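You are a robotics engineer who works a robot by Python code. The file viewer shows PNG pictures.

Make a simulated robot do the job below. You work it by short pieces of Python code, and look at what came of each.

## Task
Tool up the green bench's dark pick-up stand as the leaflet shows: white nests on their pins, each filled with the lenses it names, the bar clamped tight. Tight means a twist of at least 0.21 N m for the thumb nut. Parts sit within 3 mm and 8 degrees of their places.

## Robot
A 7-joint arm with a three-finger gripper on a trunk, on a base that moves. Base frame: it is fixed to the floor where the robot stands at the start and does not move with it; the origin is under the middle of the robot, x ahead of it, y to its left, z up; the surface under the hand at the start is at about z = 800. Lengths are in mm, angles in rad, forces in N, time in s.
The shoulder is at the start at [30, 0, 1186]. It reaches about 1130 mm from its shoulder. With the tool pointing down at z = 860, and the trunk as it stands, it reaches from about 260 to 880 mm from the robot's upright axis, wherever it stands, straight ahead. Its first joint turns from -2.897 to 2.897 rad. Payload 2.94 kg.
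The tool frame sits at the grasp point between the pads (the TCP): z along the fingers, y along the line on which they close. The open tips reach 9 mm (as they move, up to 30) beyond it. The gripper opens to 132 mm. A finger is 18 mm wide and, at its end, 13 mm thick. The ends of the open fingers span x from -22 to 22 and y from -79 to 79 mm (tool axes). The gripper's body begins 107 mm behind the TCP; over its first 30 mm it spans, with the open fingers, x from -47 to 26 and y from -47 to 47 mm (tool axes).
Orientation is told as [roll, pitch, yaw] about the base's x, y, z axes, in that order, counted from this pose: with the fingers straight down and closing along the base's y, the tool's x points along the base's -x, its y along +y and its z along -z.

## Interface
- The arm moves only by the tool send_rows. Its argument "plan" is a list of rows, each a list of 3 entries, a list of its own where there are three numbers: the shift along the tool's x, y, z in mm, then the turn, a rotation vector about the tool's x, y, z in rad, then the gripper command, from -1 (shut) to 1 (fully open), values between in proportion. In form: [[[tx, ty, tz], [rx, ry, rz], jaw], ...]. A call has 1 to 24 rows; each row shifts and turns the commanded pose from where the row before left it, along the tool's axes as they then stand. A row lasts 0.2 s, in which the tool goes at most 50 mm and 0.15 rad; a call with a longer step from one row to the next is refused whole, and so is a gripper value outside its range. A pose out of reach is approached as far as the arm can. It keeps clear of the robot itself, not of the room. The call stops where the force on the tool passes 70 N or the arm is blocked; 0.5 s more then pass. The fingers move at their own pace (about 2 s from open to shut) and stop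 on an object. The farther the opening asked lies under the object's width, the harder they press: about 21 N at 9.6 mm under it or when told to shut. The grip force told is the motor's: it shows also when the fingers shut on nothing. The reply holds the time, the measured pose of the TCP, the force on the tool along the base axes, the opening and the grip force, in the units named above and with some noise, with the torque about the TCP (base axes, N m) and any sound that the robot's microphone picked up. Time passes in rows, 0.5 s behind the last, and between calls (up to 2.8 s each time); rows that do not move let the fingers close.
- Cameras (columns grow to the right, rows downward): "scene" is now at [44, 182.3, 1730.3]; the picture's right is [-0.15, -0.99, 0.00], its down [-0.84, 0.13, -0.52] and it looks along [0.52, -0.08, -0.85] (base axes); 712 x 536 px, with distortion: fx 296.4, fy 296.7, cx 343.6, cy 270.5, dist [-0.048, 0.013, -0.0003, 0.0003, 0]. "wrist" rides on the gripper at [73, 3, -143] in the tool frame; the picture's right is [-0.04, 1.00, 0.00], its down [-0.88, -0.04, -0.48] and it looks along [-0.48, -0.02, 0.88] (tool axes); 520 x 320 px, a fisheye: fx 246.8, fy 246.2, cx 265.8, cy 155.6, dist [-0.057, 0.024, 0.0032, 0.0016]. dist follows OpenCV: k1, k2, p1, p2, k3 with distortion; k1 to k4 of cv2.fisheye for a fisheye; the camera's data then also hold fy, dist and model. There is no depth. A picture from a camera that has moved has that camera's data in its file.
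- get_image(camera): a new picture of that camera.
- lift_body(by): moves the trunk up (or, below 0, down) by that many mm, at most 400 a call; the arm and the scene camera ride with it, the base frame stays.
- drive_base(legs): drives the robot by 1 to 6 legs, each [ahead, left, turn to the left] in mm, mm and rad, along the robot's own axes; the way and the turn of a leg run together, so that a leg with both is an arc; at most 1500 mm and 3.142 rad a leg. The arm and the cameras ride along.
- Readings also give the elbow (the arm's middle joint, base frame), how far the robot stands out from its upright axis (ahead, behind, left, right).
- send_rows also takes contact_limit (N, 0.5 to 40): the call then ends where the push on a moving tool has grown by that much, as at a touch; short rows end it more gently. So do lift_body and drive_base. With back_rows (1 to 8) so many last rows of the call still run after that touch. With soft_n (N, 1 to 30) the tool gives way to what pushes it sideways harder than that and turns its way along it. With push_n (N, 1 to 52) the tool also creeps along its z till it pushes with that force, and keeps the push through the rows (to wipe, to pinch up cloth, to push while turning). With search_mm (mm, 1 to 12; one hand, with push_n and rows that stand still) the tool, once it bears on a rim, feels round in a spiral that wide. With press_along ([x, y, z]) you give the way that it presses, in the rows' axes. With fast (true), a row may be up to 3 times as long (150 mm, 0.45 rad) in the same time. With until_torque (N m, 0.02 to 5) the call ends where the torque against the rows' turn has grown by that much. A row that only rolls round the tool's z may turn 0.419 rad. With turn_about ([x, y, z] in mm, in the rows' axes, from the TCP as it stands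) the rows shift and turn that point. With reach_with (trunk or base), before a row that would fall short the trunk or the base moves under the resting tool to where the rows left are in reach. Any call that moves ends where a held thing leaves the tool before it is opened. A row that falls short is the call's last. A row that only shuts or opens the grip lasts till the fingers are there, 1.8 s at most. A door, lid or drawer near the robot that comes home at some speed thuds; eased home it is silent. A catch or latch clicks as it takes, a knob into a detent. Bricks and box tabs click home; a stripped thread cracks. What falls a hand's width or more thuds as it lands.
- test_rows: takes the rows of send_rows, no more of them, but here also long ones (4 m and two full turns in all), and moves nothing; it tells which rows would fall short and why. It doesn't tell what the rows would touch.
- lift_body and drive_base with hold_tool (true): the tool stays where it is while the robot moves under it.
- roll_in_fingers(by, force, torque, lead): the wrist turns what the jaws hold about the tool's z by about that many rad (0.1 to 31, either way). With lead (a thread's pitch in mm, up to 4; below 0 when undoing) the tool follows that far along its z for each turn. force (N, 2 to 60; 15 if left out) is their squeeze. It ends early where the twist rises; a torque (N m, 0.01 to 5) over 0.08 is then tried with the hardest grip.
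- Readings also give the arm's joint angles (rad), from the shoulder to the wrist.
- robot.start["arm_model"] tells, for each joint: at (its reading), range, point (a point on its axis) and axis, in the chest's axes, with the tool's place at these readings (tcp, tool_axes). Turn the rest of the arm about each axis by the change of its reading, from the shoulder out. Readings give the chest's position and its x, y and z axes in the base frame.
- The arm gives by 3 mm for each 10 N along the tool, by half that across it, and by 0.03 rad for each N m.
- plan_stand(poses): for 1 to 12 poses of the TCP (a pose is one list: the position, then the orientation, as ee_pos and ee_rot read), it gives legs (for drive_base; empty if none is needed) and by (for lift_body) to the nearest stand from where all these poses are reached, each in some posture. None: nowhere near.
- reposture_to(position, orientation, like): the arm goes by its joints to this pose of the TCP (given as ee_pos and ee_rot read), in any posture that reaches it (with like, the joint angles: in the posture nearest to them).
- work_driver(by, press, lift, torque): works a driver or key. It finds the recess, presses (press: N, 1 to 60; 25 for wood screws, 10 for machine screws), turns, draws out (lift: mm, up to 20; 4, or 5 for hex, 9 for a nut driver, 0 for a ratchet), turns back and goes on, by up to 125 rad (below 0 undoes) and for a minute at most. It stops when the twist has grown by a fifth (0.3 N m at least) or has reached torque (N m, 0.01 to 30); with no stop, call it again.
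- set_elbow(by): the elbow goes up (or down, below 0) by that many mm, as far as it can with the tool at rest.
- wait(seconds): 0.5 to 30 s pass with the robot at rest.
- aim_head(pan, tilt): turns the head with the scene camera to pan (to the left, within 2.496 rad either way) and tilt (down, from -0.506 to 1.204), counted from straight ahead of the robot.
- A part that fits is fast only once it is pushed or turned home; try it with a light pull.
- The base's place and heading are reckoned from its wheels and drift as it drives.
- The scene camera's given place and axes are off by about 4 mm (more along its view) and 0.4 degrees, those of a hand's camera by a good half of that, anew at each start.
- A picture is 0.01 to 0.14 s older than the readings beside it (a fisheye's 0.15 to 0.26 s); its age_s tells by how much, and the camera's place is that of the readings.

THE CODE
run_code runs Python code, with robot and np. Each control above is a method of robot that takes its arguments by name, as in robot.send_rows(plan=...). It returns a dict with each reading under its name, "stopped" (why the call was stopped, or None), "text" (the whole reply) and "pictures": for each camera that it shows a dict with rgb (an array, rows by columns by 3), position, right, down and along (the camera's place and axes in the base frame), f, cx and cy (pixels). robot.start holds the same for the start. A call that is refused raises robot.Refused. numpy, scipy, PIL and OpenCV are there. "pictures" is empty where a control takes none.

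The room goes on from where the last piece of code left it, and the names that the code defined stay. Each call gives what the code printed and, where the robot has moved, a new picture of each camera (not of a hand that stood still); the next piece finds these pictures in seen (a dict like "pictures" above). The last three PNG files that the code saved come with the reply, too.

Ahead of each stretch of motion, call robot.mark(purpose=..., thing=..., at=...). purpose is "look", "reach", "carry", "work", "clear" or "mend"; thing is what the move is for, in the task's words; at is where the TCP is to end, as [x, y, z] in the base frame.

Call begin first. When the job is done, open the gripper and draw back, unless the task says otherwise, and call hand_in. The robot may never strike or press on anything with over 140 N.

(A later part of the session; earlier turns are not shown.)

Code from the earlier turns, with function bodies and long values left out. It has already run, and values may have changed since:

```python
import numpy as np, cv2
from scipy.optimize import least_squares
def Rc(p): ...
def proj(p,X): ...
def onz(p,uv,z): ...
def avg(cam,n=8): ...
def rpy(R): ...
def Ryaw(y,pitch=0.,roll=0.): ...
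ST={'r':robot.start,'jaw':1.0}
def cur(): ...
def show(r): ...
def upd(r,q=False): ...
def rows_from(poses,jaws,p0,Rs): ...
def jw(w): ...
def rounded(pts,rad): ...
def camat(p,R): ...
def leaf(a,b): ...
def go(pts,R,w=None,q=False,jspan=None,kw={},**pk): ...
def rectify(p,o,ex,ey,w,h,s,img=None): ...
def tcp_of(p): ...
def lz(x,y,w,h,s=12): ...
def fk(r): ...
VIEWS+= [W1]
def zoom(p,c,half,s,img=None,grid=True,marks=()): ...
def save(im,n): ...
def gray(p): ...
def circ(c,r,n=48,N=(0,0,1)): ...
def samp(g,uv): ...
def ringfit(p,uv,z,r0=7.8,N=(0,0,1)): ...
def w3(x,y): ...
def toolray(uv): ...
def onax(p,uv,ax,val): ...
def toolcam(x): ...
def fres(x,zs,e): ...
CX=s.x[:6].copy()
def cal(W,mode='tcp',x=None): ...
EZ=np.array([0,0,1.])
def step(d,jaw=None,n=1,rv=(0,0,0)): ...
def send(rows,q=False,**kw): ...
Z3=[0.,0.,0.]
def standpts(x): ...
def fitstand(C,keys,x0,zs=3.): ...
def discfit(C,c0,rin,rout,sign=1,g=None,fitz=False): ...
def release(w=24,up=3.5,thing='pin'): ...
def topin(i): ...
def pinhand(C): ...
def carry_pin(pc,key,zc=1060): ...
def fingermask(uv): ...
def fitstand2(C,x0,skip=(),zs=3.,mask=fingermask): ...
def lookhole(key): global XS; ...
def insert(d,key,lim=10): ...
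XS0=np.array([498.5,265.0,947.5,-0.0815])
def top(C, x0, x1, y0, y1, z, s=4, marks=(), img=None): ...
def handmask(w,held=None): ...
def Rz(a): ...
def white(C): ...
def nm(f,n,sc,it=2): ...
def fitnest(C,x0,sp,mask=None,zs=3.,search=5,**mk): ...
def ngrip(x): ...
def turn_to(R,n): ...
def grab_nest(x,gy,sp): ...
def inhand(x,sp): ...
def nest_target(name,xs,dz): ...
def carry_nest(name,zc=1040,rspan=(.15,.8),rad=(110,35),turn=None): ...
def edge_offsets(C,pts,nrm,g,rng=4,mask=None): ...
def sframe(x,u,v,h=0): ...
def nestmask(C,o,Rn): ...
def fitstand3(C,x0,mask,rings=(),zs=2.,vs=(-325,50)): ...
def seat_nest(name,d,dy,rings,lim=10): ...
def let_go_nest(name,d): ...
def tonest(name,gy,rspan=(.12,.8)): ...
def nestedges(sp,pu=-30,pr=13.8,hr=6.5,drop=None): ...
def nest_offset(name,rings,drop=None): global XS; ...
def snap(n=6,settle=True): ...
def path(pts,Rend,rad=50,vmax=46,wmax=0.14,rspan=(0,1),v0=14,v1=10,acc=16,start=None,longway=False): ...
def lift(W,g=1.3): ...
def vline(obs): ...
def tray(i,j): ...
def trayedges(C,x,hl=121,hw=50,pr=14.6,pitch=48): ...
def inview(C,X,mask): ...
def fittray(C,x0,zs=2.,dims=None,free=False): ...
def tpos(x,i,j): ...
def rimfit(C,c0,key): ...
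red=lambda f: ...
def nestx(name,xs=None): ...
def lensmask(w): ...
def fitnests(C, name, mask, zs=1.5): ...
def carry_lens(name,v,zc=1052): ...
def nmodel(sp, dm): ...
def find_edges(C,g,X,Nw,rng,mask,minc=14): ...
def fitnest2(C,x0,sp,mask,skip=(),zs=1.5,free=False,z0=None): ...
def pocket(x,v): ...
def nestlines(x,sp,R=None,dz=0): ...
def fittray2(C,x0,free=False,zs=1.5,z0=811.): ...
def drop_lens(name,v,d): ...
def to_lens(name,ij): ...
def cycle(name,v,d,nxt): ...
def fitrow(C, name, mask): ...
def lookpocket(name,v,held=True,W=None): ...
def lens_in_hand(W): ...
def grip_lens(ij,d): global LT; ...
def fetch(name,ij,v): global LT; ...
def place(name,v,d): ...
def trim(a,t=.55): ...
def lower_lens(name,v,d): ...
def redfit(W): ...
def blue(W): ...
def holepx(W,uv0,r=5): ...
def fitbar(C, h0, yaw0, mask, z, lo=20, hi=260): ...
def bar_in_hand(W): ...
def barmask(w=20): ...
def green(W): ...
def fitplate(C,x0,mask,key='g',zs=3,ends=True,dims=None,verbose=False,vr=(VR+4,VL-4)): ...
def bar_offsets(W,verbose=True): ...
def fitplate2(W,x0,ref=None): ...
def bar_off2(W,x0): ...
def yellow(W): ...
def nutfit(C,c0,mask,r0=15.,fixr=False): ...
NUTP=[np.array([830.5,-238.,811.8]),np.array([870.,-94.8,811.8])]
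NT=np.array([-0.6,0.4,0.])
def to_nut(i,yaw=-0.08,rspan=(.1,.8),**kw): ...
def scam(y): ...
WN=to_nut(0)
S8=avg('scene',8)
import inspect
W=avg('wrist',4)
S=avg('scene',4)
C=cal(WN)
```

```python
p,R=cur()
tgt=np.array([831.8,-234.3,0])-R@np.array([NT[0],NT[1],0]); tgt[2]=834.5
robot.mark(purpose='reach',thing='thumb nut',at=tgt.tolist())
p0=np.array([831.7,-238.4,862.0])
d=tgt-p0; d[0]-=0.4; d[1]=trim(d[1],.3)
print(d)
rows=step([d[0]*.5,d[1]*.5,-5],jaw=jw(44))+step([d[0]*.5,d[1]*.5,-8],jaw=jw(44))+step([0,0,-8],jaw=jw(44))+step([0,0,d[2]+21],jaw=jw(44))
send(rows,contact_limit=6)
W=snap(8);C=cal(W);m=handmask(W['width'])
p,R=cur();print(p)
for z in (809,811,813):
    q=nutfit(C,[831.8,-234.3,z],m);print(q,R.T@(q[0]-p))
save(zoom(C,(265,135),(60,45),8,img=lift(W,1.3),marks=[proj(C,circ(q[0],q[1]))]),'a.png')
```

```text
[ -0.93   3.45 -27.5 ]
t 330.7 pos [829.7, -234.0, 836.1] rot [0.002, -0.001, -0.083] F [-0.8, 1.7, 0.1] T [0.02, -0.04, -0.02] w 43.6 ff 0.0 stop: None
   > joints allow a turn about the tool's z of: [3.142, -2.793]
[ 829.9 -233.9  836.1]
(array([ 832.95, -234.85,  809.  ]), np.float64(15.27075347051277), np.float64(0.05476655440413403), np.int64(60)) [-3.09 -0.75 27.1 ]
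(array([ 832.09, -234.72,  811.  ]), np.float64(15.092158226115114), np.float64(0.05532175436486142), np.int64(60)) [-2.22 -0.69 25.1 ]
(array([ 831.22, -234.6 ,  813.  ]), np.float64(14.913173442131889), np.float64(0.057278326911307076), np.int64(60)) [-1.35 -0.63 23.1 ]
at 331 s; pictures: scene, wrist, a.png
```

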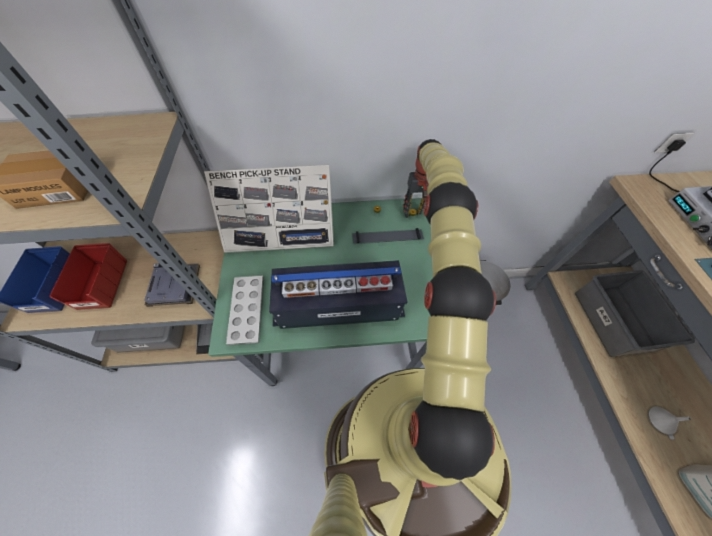

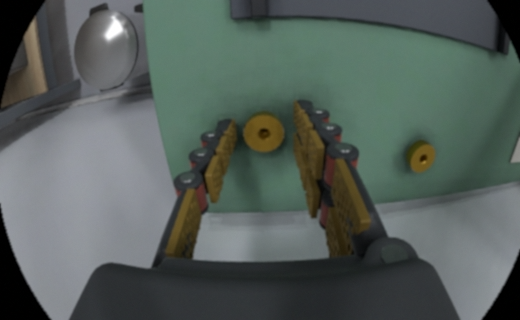

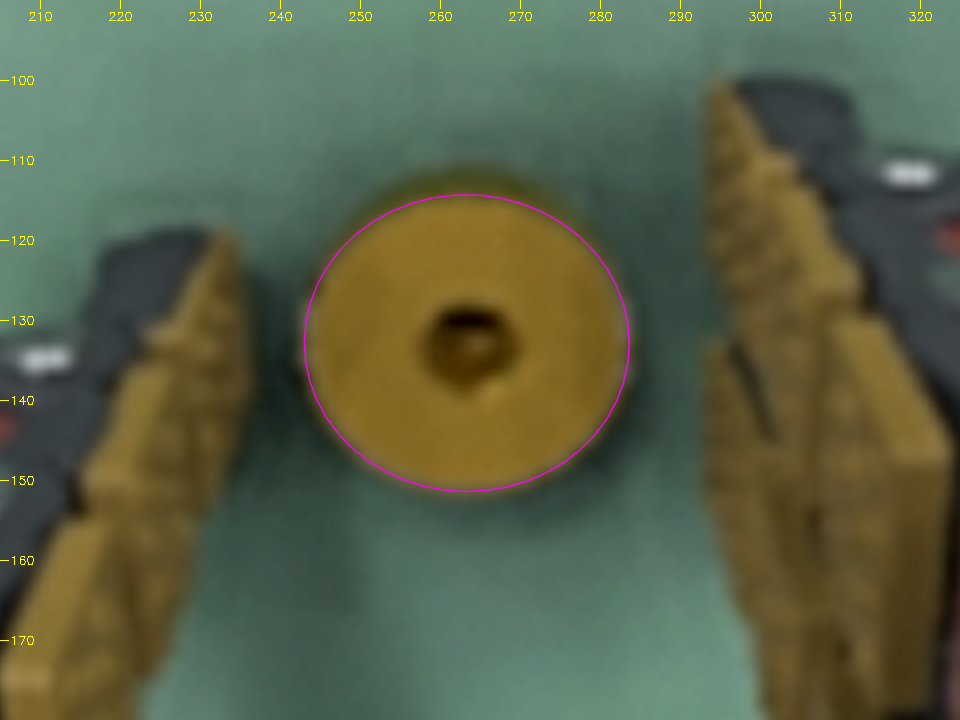

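```python
send(step([1.0,-0.6,-1.8],jaw=jw(36))+[[Z3,Z3,-1.]])
W=snap(8);C=cal(W);m=handmask(W['width']);show(ST['r'])
p,R=cur();print(p)
save(zoom(C,(265,135),(60,45),8,img=lift(W,1.3)),'a.png')
WG0=W
```

```text
t 332.2 pos [830.9, -236.0, 832.1] rot [-0.003, -0.001, -0.08] F [-0.3, -0.5, -0.7] T [0.0, 0.02, 0.01] w 28.7 ff 21.1 stop: None
   > joints allow a turn about the tool's z of: [3.142, -2.793]
t 332.7 pos [830.8, -236.0, 832.1] rot [-0.003, -0.001, -0.08] F [0.3, 0.0, 0.8] T [0.01, 0.0, 0.0] w 28.7 ff 20.7 stop: None
   > mean force: [0.09, -0.15, 0.11]
[ 830.8 -236.   832.1]
at 333 s; pictures: scene, wrist, a.png
```

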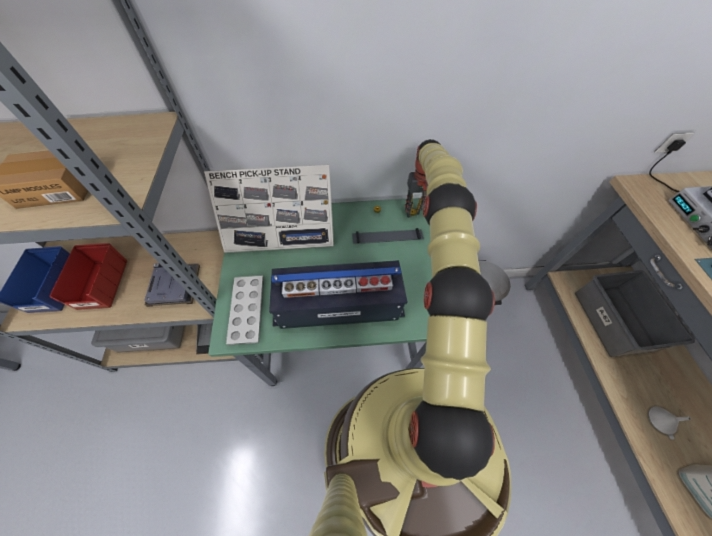

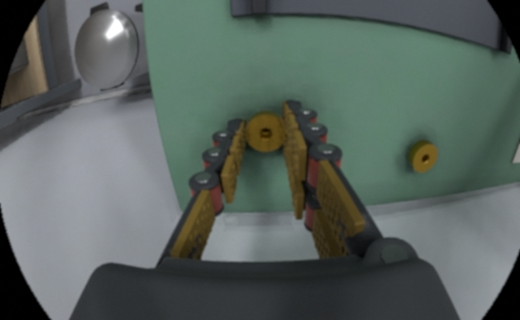

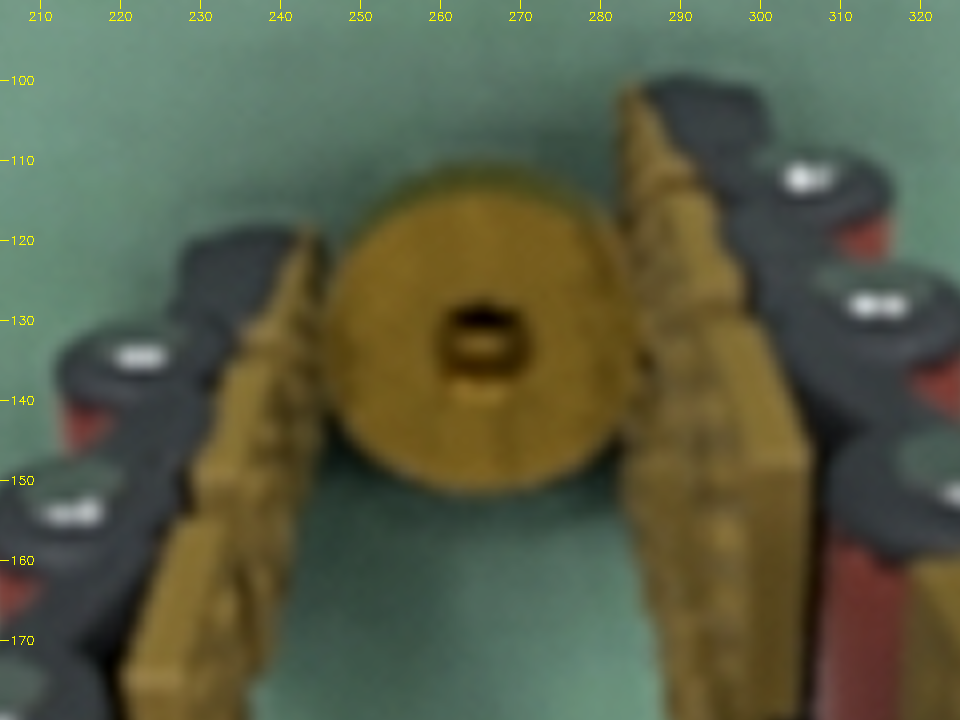

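```python
T=toolcam(CX)
def nut_in_hand(W,zs=(21,22,23,24),show_=True):
    Tc=dict(T);Tc['f32']=W['f32'];Tc['rgb']=W['rgb'];out=[]
    g=-yellow(Tc);m0=np.zeros((320,520),np.uint8)
    a=np.r_[np.radians(np.arange(-48,49,4)),np.radians(np.arange(180-48,180+49,4))];dirs=np.c_[np.cos(a),np.sin(a),0*a]
    for z in zs:
        c=np.array([-.6,0.,z]);r_=15.
        for rng in (3,1.8):
            uv,ok=find_edges(Tc,g,c+dirs*r_,dirs,rng,m0,minc=8);X=onz(Tc,uv[ok],z)
            s=least_squares(lambda y:(np.hypot(X[:,0]-y[0],X[:,1]-y[1])-y[2])/.2,[c[0],c[1],r_],loss='soft_l1');c[:2]=s.x[:2];r_=s.x[2]
        out.append((c.copy(),r_));
        if show_: print(z,np.round(c,2),round(r_,2),ok.sum(),round(float(np.median(np.abs(s.fun))*.2),3))
    return out
o=nut_in_hand(WG0)
# left nut as a height reference in the views
for W in VIEWS[-3:]:
    C=cal(W);m=handmask(W['width']);print(W['tcp'][0],[np.round(nutfit(C,[870,-94.8,z],m)[0],2) for z in (811.5,)],nutfit(C,[870,-94.8,811.5],m)[1])
print(ST['r']['text'])
```

```text
21 [-0.3   0.88 21.  ] 14.99 50 0.067
22 [-0.73  0.86 22.  ] 15.08 50 0.064
23 [-1.16  0.84 23.  ] 15.17 50 0.067
24 [-1.59  0.82 24.  ] 15.26 50 0.062
[ 832.1 -238.3  861.8] [array([871.08, -91.39, 811.5 ])] 14.83802769271024
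[ 829.9 -233.9  836.1] [array([871.77, -90.73, 811.5 ])] 14.933891888597199
[ 830.8 -236.   832.1] [array([869.21, -93.78, 811.5 ])] 14.786791436906848
time: 332.7
ee_pos: [830.8, -236.0, 832.1]
ee_rot: [-0.003, -0.001, -0.08]
force: [0.3, 0.0, 0.8]
mean force: [0.09, -0.15, 0.11]
wrist_torque: [0.01, 0.0, 0.0]
width: 28.7
finger_force: 20.7
joint angles: [0.286, 1.23, 0.204, 0.588, 0.0, 1.112, -0.206]
elbow: [450.3, -122.5, 1253.8]
trunk travel left (down, up): [-250.0, 290.0]
robot x, y, heading: [3.3, 0.4, 0.005]
stands out: [888.0, 270.0, 271.0, 288.0]
chest position: [8.9, -0.5, 1185.4]
chest axes: [[1.0, 0.0, -0.0072], [0.0, 1.0, 0.001], [0.0072, -0.001, 1.0]]
head pan, tilt: [-0.154, 1.018]
at 333 s; pictures: none, as the robot has not moved
```

```python
NH=np.array([-.55,.87,33.3])
STUD=[sframe(XS0,[0],[-315.8],40.5)[0],sframe(XS0,[0],[40.2],40.5)[0]];print(STUD)
p=cur()[0];Rg=Ryaw(1.489);t=STUD[0]-Rg@NH+EZ*62
robot.mark(purpose='carry',thing='thumb nut',at=(t-EZ*62).tolist())
ps=path([[p[0],p[1],915],[690,-165,1085],[t[0]+25,t[1]-12,1105],t],Rg,rad=[45,120,25],rspan=(.12,.9),v0=7,v1=6,acc=14)
print(len(ps));print(robot.test_rows(plan=rows_from(ps,[-1.]*len(ps),*cur()))['text'])
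assert ST['jaw']==-1
r=go([[p[0],p[1],915],[690,-165,1085],[t[0]+25,t[1]-12,1105],t],Rg,rad=[45,120,25],rspan=(.12,.9),v0=7,v1=6,acc=14)
W=snap(10);WH0=W;C=cal(W)
nut_in_hand(W,(21.5,))
save(zoom(C,(265,110),(60,45),8,img=lift(W,1.3),marks=[proj(C,circ(STUD[0],4))]),'a.png')
```

```text
[array([472.79, -49.75, 988.  ]), array([501.77, 305.07, 988.  ])]
17
every row is in reach
t 337.2 pos [475.7, -48.1, 1083.7] rot [-0.002, 0.001, 1.488] F [0.5, -0.4, -0.7] T [-0.01, 0.04, 0.0] w 28.7 ff 20.4 stop: None
   > joints allow a turn about the tool's z of: [4.538, -1.396]
21.5 [ 0.43  0.59 21.5 ] 15.62 50 0.518
at 338 s; pictures: scene, wrist, a.png
```

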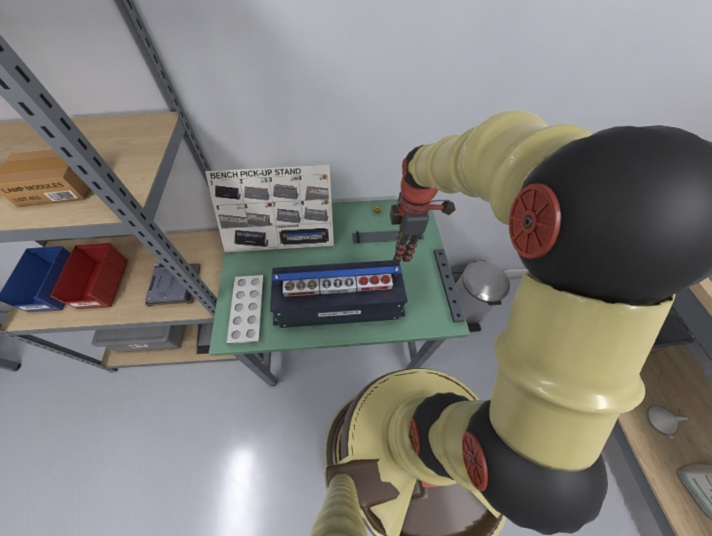

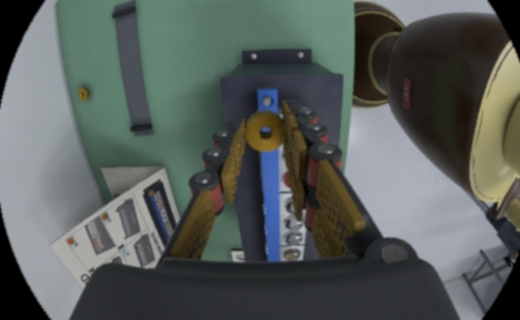

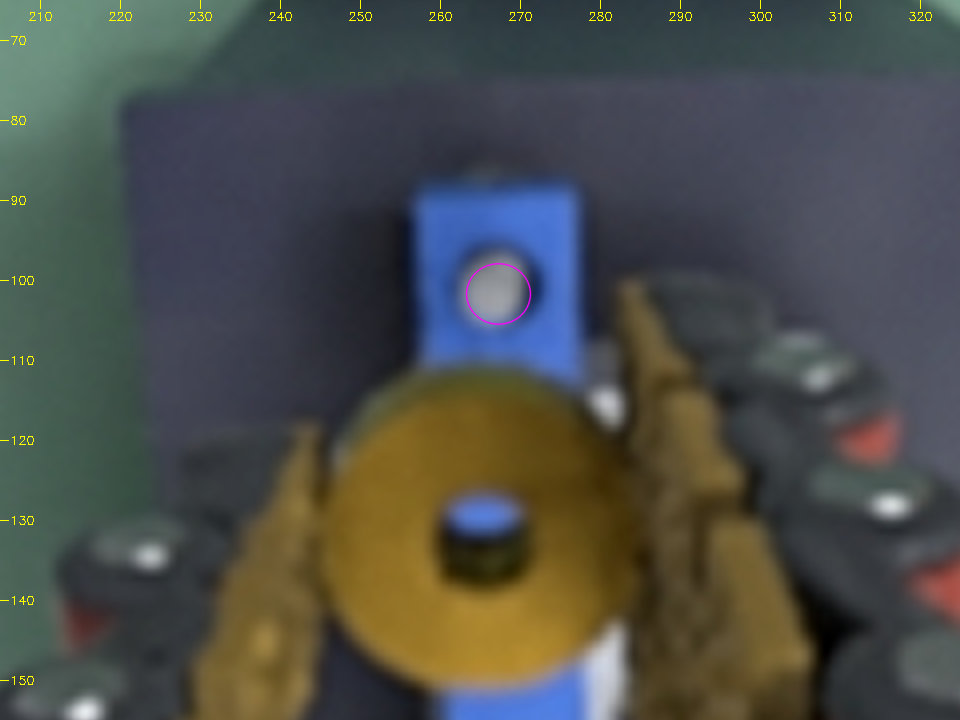

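```python
C=cal(WH0);m=handmask(28.7)
cv2.circle(m,(265,131),23,1,-1)
x,e,n=fitplate(C,XS0,m,'G');print(x-XS0,e,n)
def barend(C,st,side,mask,zb,wd0=20.,en0=13.5,far=(45,130)):
    # st: stud xy guess; side -1 right end, +1 left end. returns centre-line u, end v, width (in stand axes about st)
    g=blue(C);R=Rz(XS0[3]);o=np.array([st[0],st[1],zb]);u0,e0,wd=0.,en0,wd0
    for rng in (3.5,2):
        s=side*np.arange(-8,e0-2,1.);uu=np.arange(-7,7.1,1.)
        P=np.r_[np.c_[0*s+u0+wd/2,s,0*s],np.c_[0*s+u0-wd/2,s,0*s],np.c_[uu+u0,0*uu+side*e0,0*uu]]
        N=np.r_[np.tile([-1.,0,0],(len(s),1)),np.tile([1.,0,0],(len(s),1)),np.tile([0,-side*1.,0],(len(uu),1))];K=np.r_[0*s,0*s+1,0*uu+2]
        uv,ok=find_edges(C,g,P@R.T+o,N@R.T,rng,mask);X=(onz(C,uv,zb)-o)@R
        a,b,c=[X[ok&(K==k)] for k in range(3)]
        if len(a)>1 and len(b)>1: u0=(np.median(a[:,0])+np.median(b[:,0]))/2;wd=np.median(a[:,0])-np.median(b[:,0])
        if len(c)>1: e0=side*np.median(c[:,1])
    return u0,e0,wd,(len(a),len(b),len(c))
zt=x[2]+40.5;zb=x[2]+31
Cq=dict(C);g=np.minimum(C['f32'][...,0],C['f32'][...,1])
st,sc=discfit(C,[STUD[0][0],STUD[0][1],zt],3.2,4.8,g=C['f32'][...,0]);print(st,sc)
print(barend(C,st,-1,m,zb))
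p,R=WH0['tcp'];print('stud in tool',R.T@(st-p))
Tc=dict(T);Tc['f32']=WH0['f32'];Tc['rgb']=WH0['rgb']
mk=[proj(T,circ([-.55,.87,21.5],15.05)),proj(T,circ([-.55,.87,21.5],4)),proj(T,circ([-.55,.87,33.3],4)),proj(T,circ([-.55,.87,29.5],15.05))]
save(zoom(Tc,(265,122),(30,36),14,img=lift(WH0,1.4),marks=mk+[proj(C,circ(st,4))]),'a.png')
save(zoom(Tc,(265,122),(30,36),14,img=lift(WH0,1.4)),'b.png')
```

```text
[ 0.42 -1.53  0.27  0.  ] 0.12748795139035352 [30, 7, 7, 0]
[473.36 -50.43 988.27] 30.982044
(np.float64(-0.6328405284225749), np.float64(11.175150051262658), np.float64(21.008499214839272), (18, 18, 15))
stud in tool [ 2.51  2.11 95.63]
at 338 s; pictures: a.png, b.png
```

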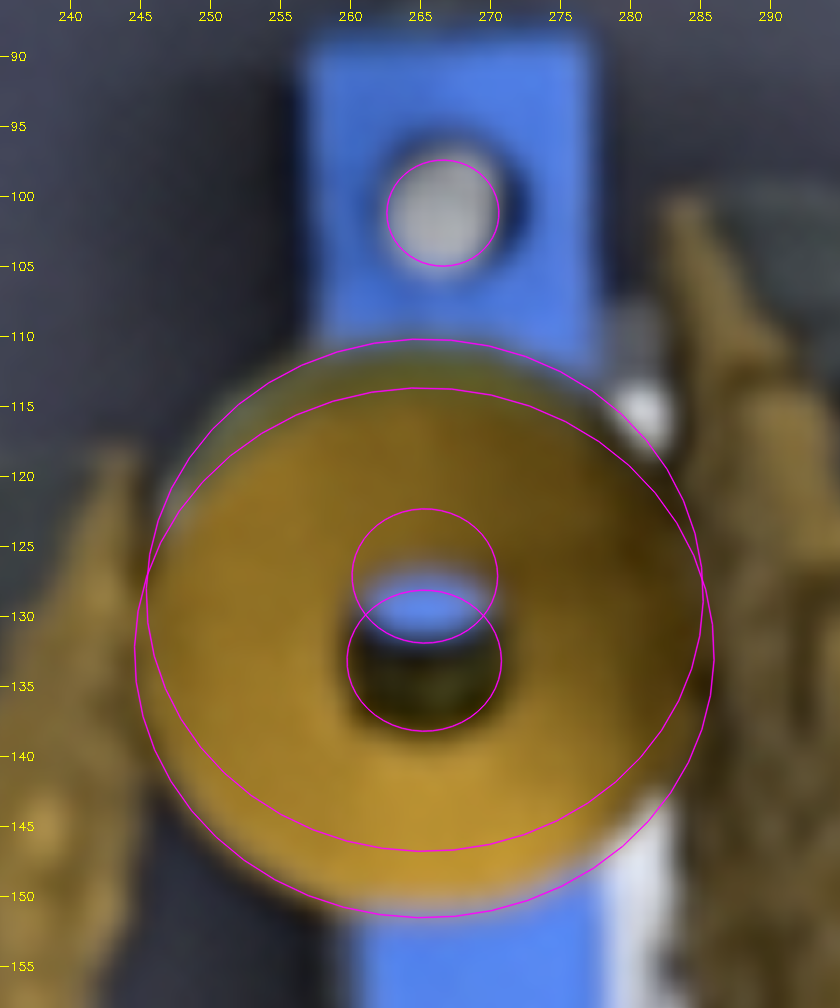

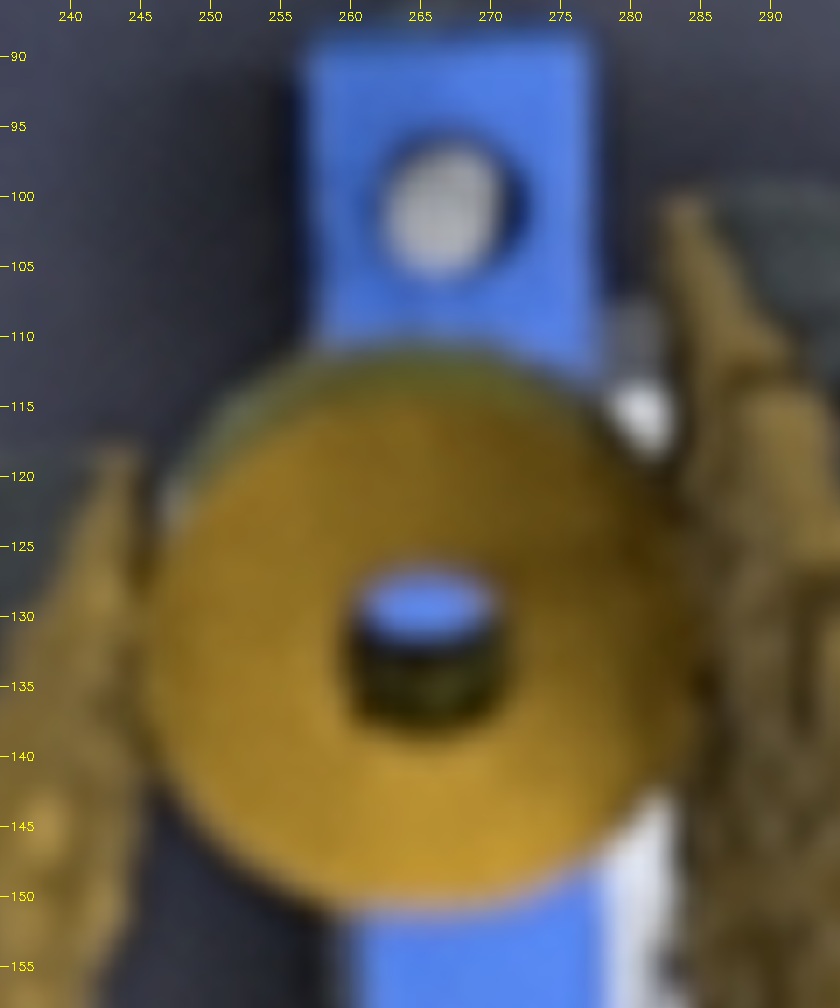

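```python
BE0=barend(C,st,-1,m,zb);ST0=st+np.array([0,.3,0])
p,R=cur();d=ST0-(p+R@NH)+EZ*4.5;print(d)
rows=[]
for fl,dz in((.3,10),(.4,17),(.3,16),(0,10)): rows+=step([d[0]*fl,d[1]*fl,-dz],jaw=-1)
rows+=step([0,0,d[2]+53],jaw=-1)
send(rows)
W=snap(12);WH1=W;C=cal(W);p,R=cur();print(p)
x1,e,n=fitplate(C,XS0,m,'G');print(x1-XS0,e,n)
print(barend(C,st,-1,m,x1[2]+31),BE0)
Tc=dict(T);Tc['f32']=W['f32'];Tc['rgb']=W['rgb']
save(zoom(Tc,(265,122),(30,36),14,img=lift(W,1.4),marks=[proj(C,circ(ST0,4))]),'a.png')
save(zoom(Tc,(265,122),(30,36),14,img=lift(W,1.4)),'b.png')
```

```text
[ -1.38  -2.71 -57.83]
t 339.1 pos [473.1, -52.4, 1026.8] rot [-0.002, 0.001, 1.486] F [0.3, -0.4, -0.4] T [0.0, -0.02, 0.03] w 28.7 ff 20.8 stop: None
   > joints allow a turn about the tool's z of: [4.538, -1.396]
[ 472.8  -52.3 1026.9]
[ 0.77 -3.11  1.13  0.  ] 0.09428597093496194 [26, 12, 7, 0]
(0.0, np.float64(13.347604399220497), 20.0, (1, 1, 2)) (np.float64(-0.6328405284225749), np.float64(11.175150051262658), np.float64(21.008499214839272), (18, 18, 15))
at 340 s; pictures: scene, wrist, a.png, b.png
```

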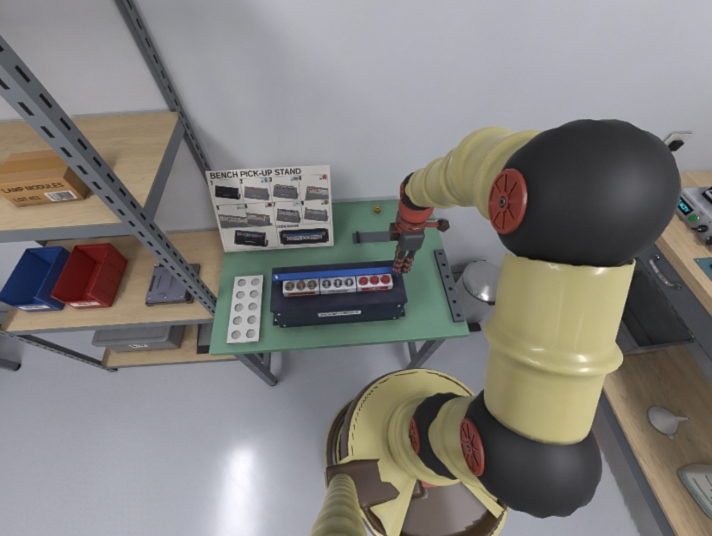

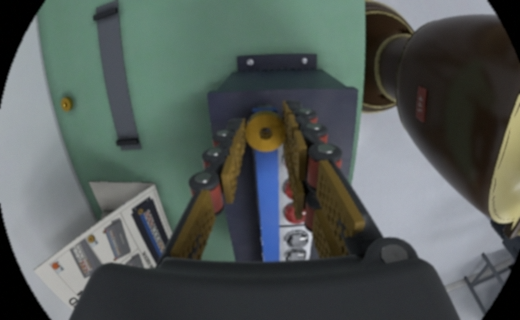

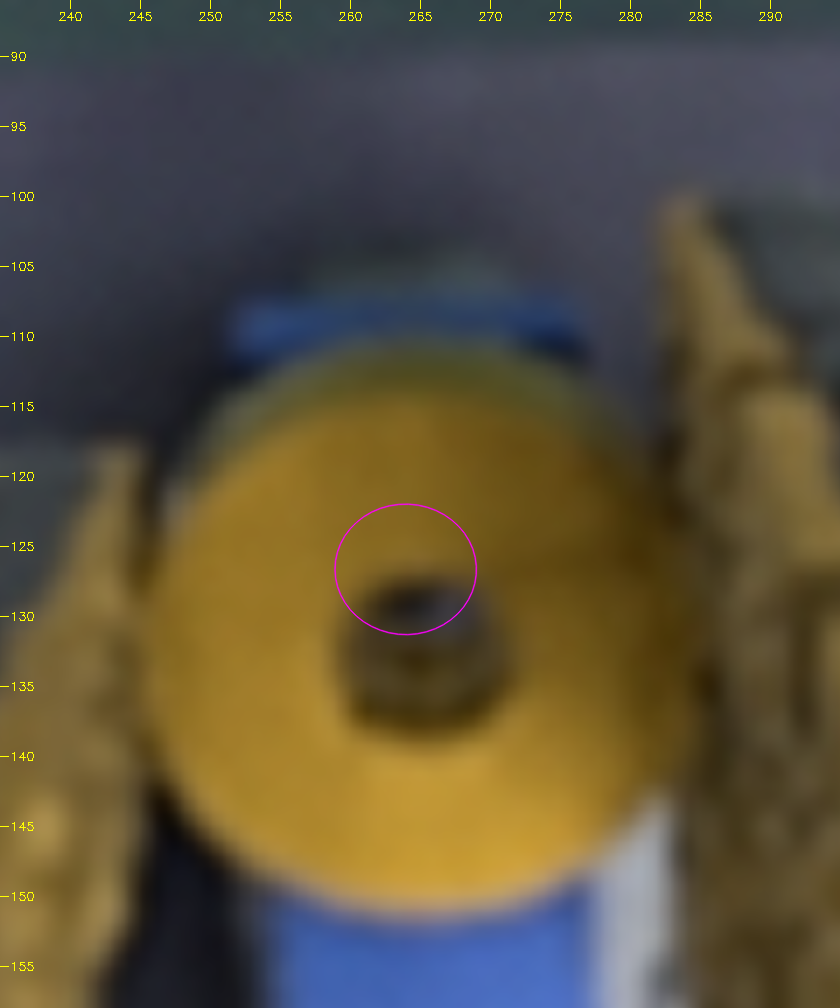

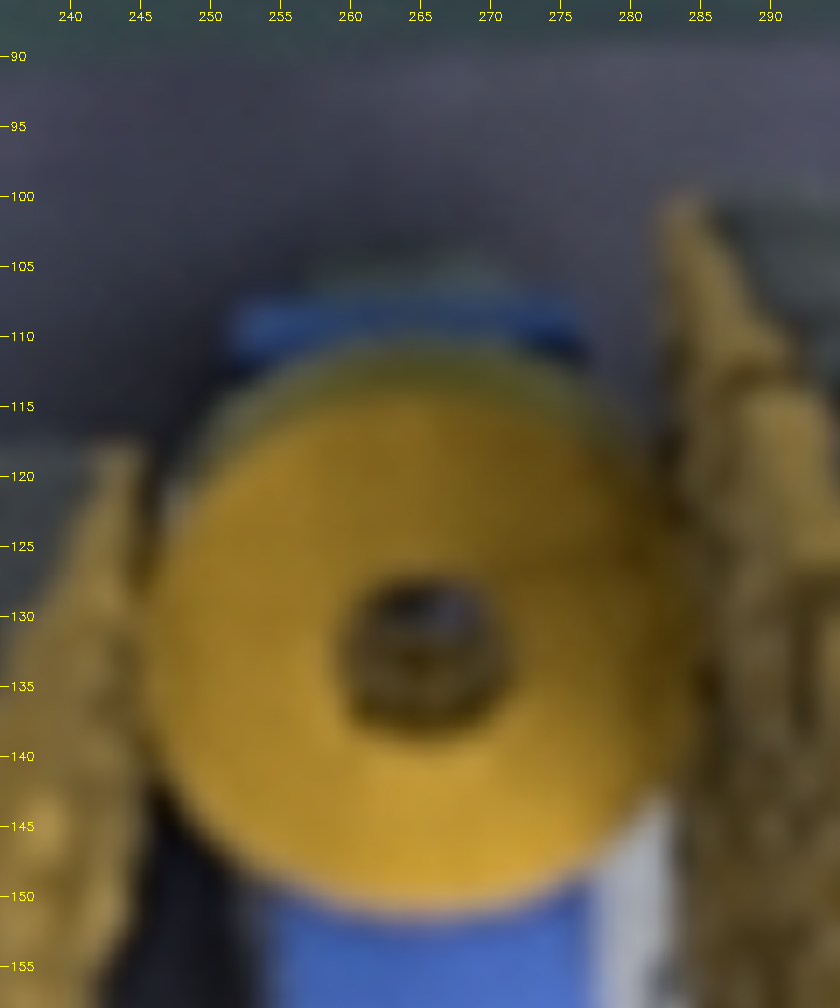

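```python
def edge1d(g,axis,lo,hi,fix,sign):
    s=np.arange(lo,hi,.1);I=np.mean([samp(g,np.c_[s,0*s+f] if axis==0 else np.c_[0*s+f,s]) for f in fix],0);d=np.gradient(I)*sign;w=np.maximum(d-.6*d.max(),0);return (w*s).sum()/w.sum()
def barlocal(W,zb,yend,xs,ylo):
    C=cal(W);g=blue(C);R=Rz(XS0[3]);o=np.array([ST0[0],ST0[1],zb])
    ye=edge1d(g,1,yend-3,yend+2.5,np.arange(xs[0]+3,xs[1]-2.9,1.),1)
    xl=edge1d(g,0,xs[0]-3,xs[0]+3,[ye+1.5,ye+2.2],1);xr=edge1d(g,0,xs[1]-3,xs[1]+3,[ye+1.5,ye+2.2],-1)
    out=[(onz(C,np.array([(xl+xr)/2,ye]),zb)-o)@R]
    for y in ylo:
        a=edge1d(g,0,248,266,[y-1,y,y+1],1);b=edge1d(g,0,268,282,[y-1,y,y+1],-1);A,B=(onz(C,np.array([[a,y],[b,y]]),zb)-o)@R;out.append(np.r_[(A+B)[:2]/2,A[0]-B[0]])
    return (ye,xl,xr),np.round(out,2)
print(barlocal(WH0,x[2]+31,89,(257,277.5),[156,165,180,200]))
print(barlocal(WH1,x1[2]+31,107.3,(251.5,277),[156,165,180,200]))
for W,xx in((WH0,x),(WH1,x1)):
    C=cal(W);G=C['f32'][...,1];R=Rz(XS0[3]);o=np.array([ST0[0],ST0[1],xx[2]])
    uu=np.arange(-50,45,4.);P=np.c_[uu,0*uu-22,0*uu];uv,ok=find_edges(C,green(C)*3,P@R.T+o,np.tile(R@[0,-1.,0],(len(P),1)),4,m,minc=3);X=(onz(C,uv[ok],xx[2])-o)@R;print(np.round(np.median(X[:,1]),2),ok.sum(),np.round(X[:,1].std(),2))
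p,R=WH1['tcp'];print('nut axis rel ST0 (stand axes)',(p+R@NH-ST0)@Rz(XS0[3]))
```

```text
((np.float64(88.36728564051407), np.float64(257.040260994204), np.float64(277.04120014138186)), array([[ -0.92, -11.5 ,   0.  ],
       [ -0.44,  67.55,  20.23],
       [ -0.16,  79.59,  20.26],
       [ -0.17, 100.9 ,  20.06],
       [ -0.23, 132.37,  20.22]]))
((np.float64(106.90166208949209), np.float64(251.92054990517425), np.float64(276.4893574711465)), array([[ -0.78, -13.8 ,   0.  ],
       [ -0.33,  31.29,  20.04],
       [ -0.52,  40.54,  20.16],
       [ -0.35,  56.88,  20.21],
       [ -0.23,  81.01,  19.98]]))
-20.61 24 0.23
-21.34 24 0.18
nut axis rel ST0 (stand axes) [-1.19 -1.69  5.33]
at 340 s; pictures: none, as the robot has not moved
```

```python
W=avg('wrist',40);f=W['f32'];np.set_printoptions(linewidth=200)
print(np.round(f[125:135,258:273,2]).astype(int))
print(np.round(WH0['f32'][125:135,258:273,2]).astype(int))
im=np.clip(f*3,0,255).astype(np.uint8);Tc['f32']=f;Tc['rgb']=W['rgb']
save(zoom(Tc,(265,122),(18,22),22,img=im),'a.png')
print(np.round(WH0['f32'][93:110,259:276,0]).astype(int))
print(np.round(WH0['f32'][84:110,265:268].mean(1)).astype(int).T)
```

```text
[[26 26 25 25 25 26 26 25 24 23 21 20 18 16 15]
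 [27 26 26 25 26 26 27 27 26 25 24 21 18 16 15]
 [28 27 27 26 25 24 24 25 26 26 27 24 20 17 15]
 [28 27 26 25 22 20 20 22 26 30 31 29 24 19 17]
 [29 28 25 22 19 18 19 23 31 37 37 32 27 22 19]
 [29 28 25 23 21 22 24 28 35 40 37 32 28 23 20]
 [30 28 25 24 23 24 25 29 33 35 32 29 26 23 22]
 [32 27 24 23 22 22 21 22 25 27 25 25 25 24 24]
 [33 28 25 24 22 19 15 15 17 20 22 24 24 24 24]
 [34 29 25 24 24 21 17 16 18 20 21 22 22 21 22]]
[[ 25  25  24  26  28  30  33  33  32  29  26  22  19  16  14]
 [ 26  26  28  32  39  47  53  56  55  50  43  33  24  18  14]
 [ 26  28  34  45  61  75  86  91  90  83  71  54  36  23  16]
 [ 27  31  42  63  88 108 121 126 126 118 104  81  54  32  19]
 [ 29  33  45  72 105 130 142 147 146 139 123  98  66  38  23]
 [ 30  32  41  65  98 124 137 142 141 133 116  90  58  35  23]
 [ 30  28  30  45  70  93 105 109 108 100  85  63  41  27  22]
 [ 30  25  21  25  39  52  60  63  62  58  48  36  26  22  22]
 [ 31  24  17  16  21  25  26  27  28  28  25  21  19  18  20]
 [ 31  25  17  13  14  16  15  15  17  19  17  15  14  16  19]]
[[ 49  48  47  48  48  48  49  50  52  54  56  56  57  56  56  58  60]
 [ 48  47  47  47  47  46  48  49  51  53  54  55  56  56  56  56  59]
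 [ 48  46  46  46  45  44  45  46  49  51  52  53  54  55  55  56  58]
 [ 47  46  46  45  43  42  45  50  54  57  54  52  52  54  55  56  58]
 [ 46  45  45  44  43  47  56  66  74  76  69  57  48  50  53  56  59]
 [ 43  43  44  44  49  61  76  86  92  95  87  68  48  44  50  55  59]
 [ 43  43  43  48  60  78  90  98 102 103  97  77  48  37  45  54  58]
 [ 44  42  42  51  71  89 101 106 107 106  99  80  48  33  42  53  58]
 [ 45  43  42  53  78  97 108 112 113 110 101  78  46  31  40  52  57]
 [ 44  44  44  56  81 100 111 115 116 113 101  76  43  32  42  52  57]
 [ 43  45  45  56  77  98 110 114 115 111  96  69  42  38  47  53  57]
 [ 42  45  45  53  69  88 102 108 108 101  83  59  43  45  51  55  58]
 [ 42  45  46  49  59  73  85  91  90  82  67  53  48  51  54  56  59]
 [ 44  47  47  48  51  58  65  70  68  63  56  53  53  55  54  56  59]
 [ 48  50  50  49  49  50  54  57  57  54  53  54  55  56  56  57  59]
 [ 52  53  52  52  51  51  53  55  56  55  54  56  56  56  58  58  60]
 [ 57  57  56  56  55  54  55  58  59  58  57  58  60  59  60  61  61]]
[[ 40  42  45  46  44  44  48  51  51  50  49  47  50  65  85  97 105 111 114 113 106  89  68  56  54  57]
 [ 42  44  49  54  58  65  74  80  81  80  75  68  64  74  89 100 108 114 117 117 113 101  87  81  80  79]
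 [ 51  52  59  70  86 109 130 144 148 146 137 120 101  96 101 108 114 120 124 127 131 133 135 138 138 126]]
at 340 s; pictures: a.png
```

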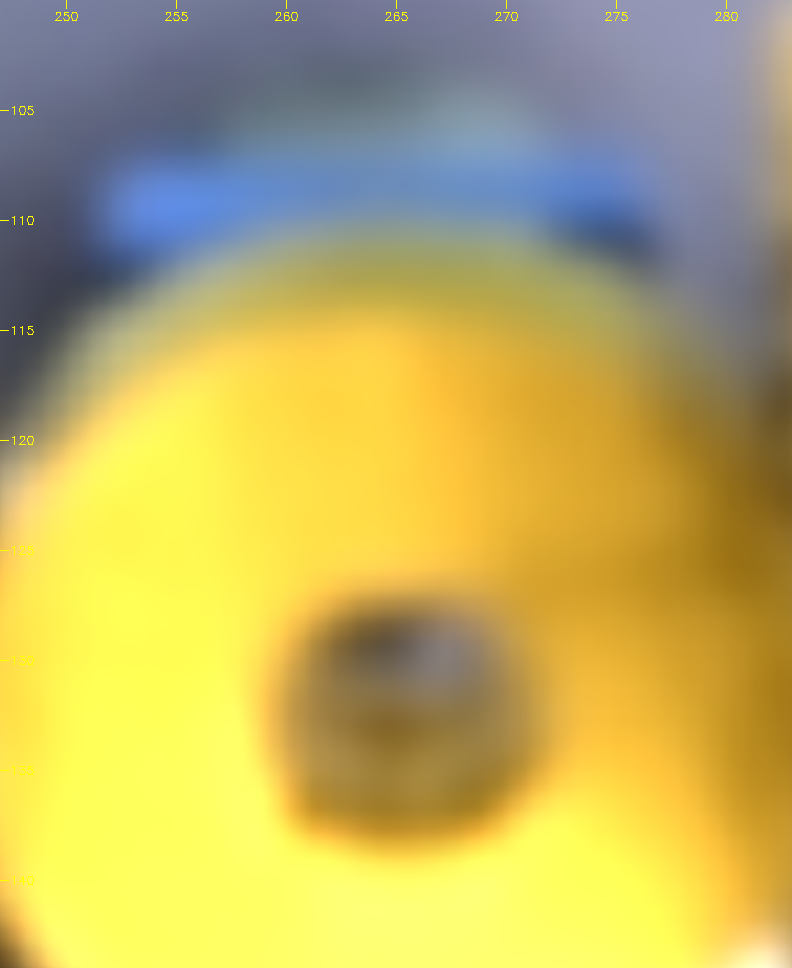

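```python
rows=step([0.8,0.5,-1.5],jaw=-1)+step([0,0,-1.5],jaw=-1,n=1)+step([0,0,-7],jaw=-1,n=7)
send(rows,contact_limit=4)
W=snap(12);WH2=W;C=cal(W);show(ST['r'])
x2,e,n=fitplate(C,XS0,m,'G');print(x2-XS0,e,n)
Tc['f32']=W['f32'];Tc['rgb']=W['rgb']
save(zoom(Tc,(265,122),(30,36),14,img=lift(W,1.6)),'a.png')
```

```text
t 341.4 pos [474.7, -50.6, 1019.8] rot [-0.002, 0.001, 1.488] F [0.1, 1.1, -1.1] T [0.02, 0.0, 0.01] w 28.7 ff 20.9 stop: stopped in row 7: the force on the tool changed by as much as was asked; the commanded pose now lies on the row's line, as far along as the tool got
   > joints allow a turn about the tool's z of: [4.538, -1.396]
   > stopped in row 7: the force on the tool changed by as much as was asked; the commanded pose now lies on the row's line, as far along as the tool got
t 341.9 pos [474.7, -50.6, 1019.8] rot [-0.002, -0.001, 1.488] F [1.4, 2.5, -1.5] T [0.06, -0.06, 0.01] w 28.7 ff 20.6 stop: None
   > mean force: [0.87, 2.23, -1.54]
[ 0.94 -3.52  0.13  0.  ] 0.15236223601479537 [16, 13, 8, 0]
at 342 s; pictures: scene, wrist, a.png
```

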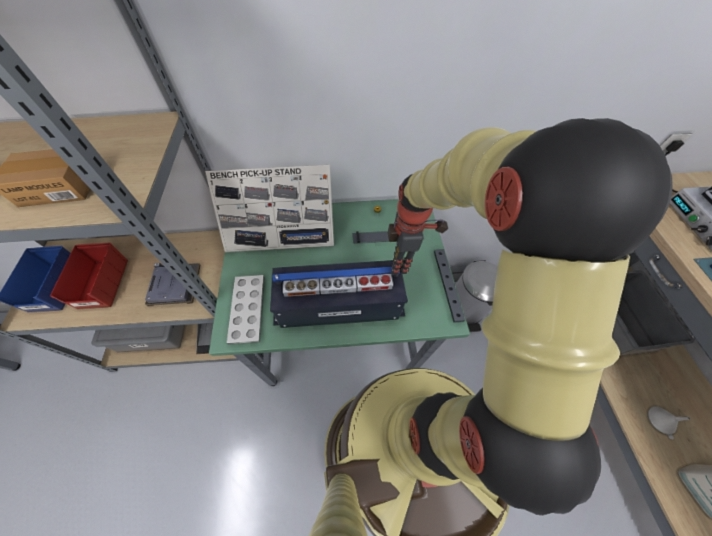

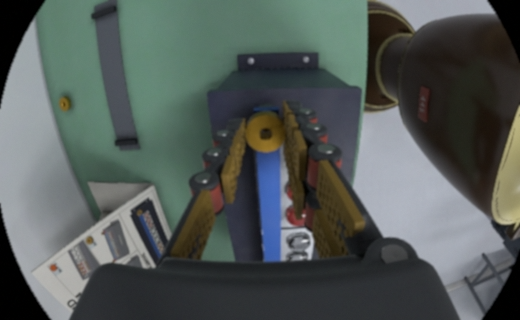

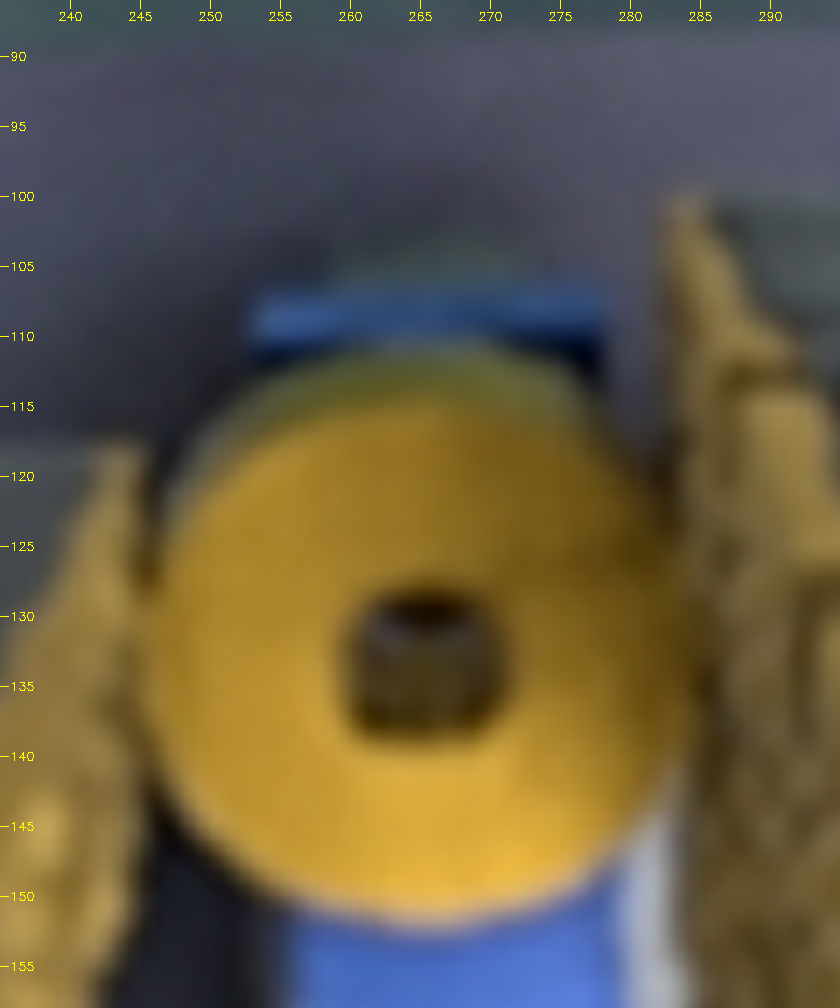

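```python
p,R=cur()
robot.mark(purpose='work',thing='thumb nut',at=(p-EZ*8).tolist())
rows=[[Z3,[0,0,a],-1.] for a in [.15,.3]+[.41]*8+[.3,.15]]
try:
    send(rows,push_n=3,until_torque=0.15)
except robot.Refused as e:
    print('refused',e)
W=snap(8);show(ST['r']);print(ST['r']['joint_angles'] if 'joint_angles' in ST['r'] else ST['r'].keys())
Tc['f32']=W['f32'];Tc['rgb']=W['rgb']
save(zoom(Tc,(265,130),(60,45),8,img=lift(W,1.6)),'a.png')
```

```text
t 345.4 pos [472.3, -49.0, 1019.3] rot [-0.002, -0.002, -2.697] F [-1.7, 4.0, 1.9] T [0.15, 0.07, 0.05] w 28.7 ff 20.7 stop: None
   > joints allow a turn about the tool's z of: [0.349, -5.585]
t 345.9 pos [472.3, -49.0, 1019.3] rot [-0.002, -0.002, -2.697] F [-2.2, 4.4, 1.7] T [0.17, 0.06, 0.02] w 28.7 ff 21.1 stop: None
   > mean force: [-1.97, 4.84, 1.97]
dict_keys(['stopped', 'text', 'time', 'ee_pos', 'ee_rot', 'force', 'mean force', 'wrist_torque', 'width', 'finger_force', 'joint angles', 'elbow', 'trunk travel left (down, up)', 'robot x, y, heading', 'stands out', 'chest position', 'chest axes', 'head pan, tilt', 'pictures'])
at 346 s; pictures: scene, wrist, a.png
```

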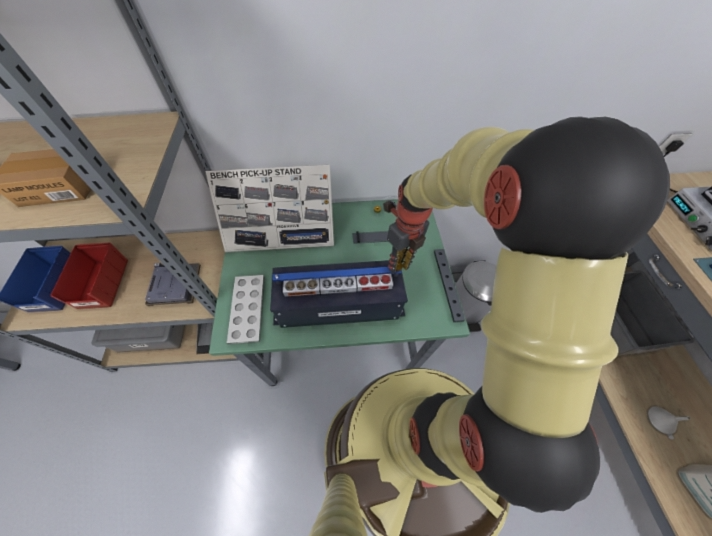

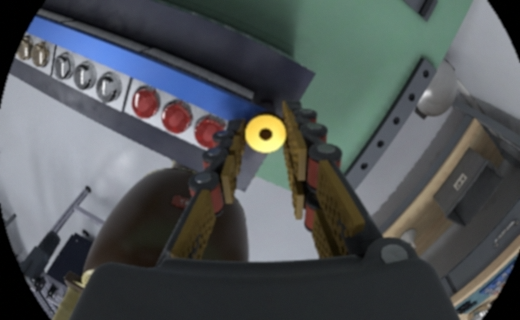

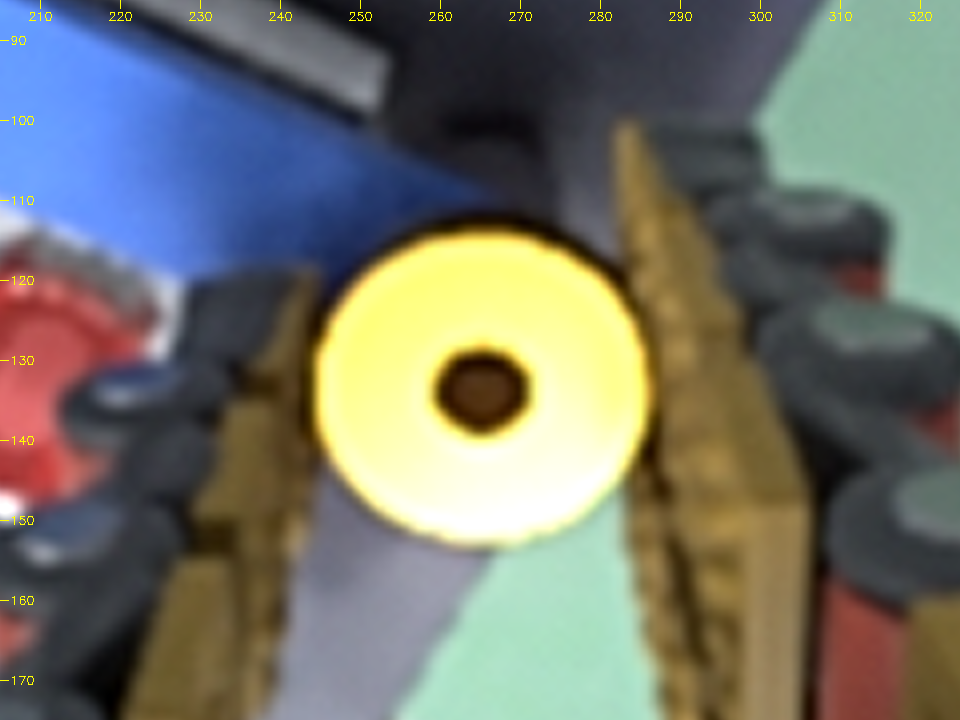

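```python
send(step([-.25,.6,2.0],jaw=-1,n=2)+[[Z3,Z3,-1.]]*2)
W=snap(8);show(ST['r'])
Tc['f32']=W['f32'];Tc['rgb']=W['rgb']
def nutdisc(W,z):
    Tc=dict(T);Tc['f32']=W['f32'];Tc['rgb']=W['rgb'];g=-W['f32'][...,0];a=np.radians(np.r_[np.arange(-60,61,4),np.arange(120,241,4)]);dirs=np.c_[np.cos(a),np.sin(a),0*a];c=np.array([-1.,.8,z]);r_=15.
    for rng in(3,1.8):
        uv,ok=find_edges(Tc,g,c+dirs*r_,dirs,rng,np.zeros((320,520),np.uint8),minc=8);X=onz(Tc,uv[ok],z)
        s=least_squares(lambda y:(np.hypot(X[:,0]-y[0],X[:,1]-y[1])-y[2])/.2,[c[0],c[1],r_],loss='soft_l1');c[:2]=s.x[:2];r_=s.x[2]
    return np.round(c,2),round(r_,2)
print(nutdisc(VIEWS[-2],21.5),nutdisc(W,21.5))
save(zoom(Tc,(265,130),(60,45),8,img=lift(W,1.2)),'a.png')
```

```text
t 346.7 pos [472.3, -48.9, 1019.3] rot [-0.002, -0.001, -2.697] F [0.8, 4.0, -3.0] T [0.14, 0.03, 0.04] w 28.7 ff 20.7 stop: None
   > mean force: [1.18, 3.09, -3.39]
   > joints allow a turn about the tool's z of: [0.349, -5.585]
t 347.2 pos [472.2, -48.9, 1019.3] rot [-0.002, -0.001, -2.697] F [1.7, 3.2, -3.7] T [0.2, 0.0, 0.01] w 28.7 ff 20.8 stop: None
   > mean force: [1.52, 2.99, -3.55]
(array([-1.15,  0.79, 21.5 ]), np.float64(15.05)) (array([-1.15,  0.79, 21.5 ]), np.float64(15.06))
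at 347 s; pictures: scene, wrist, a.png
```

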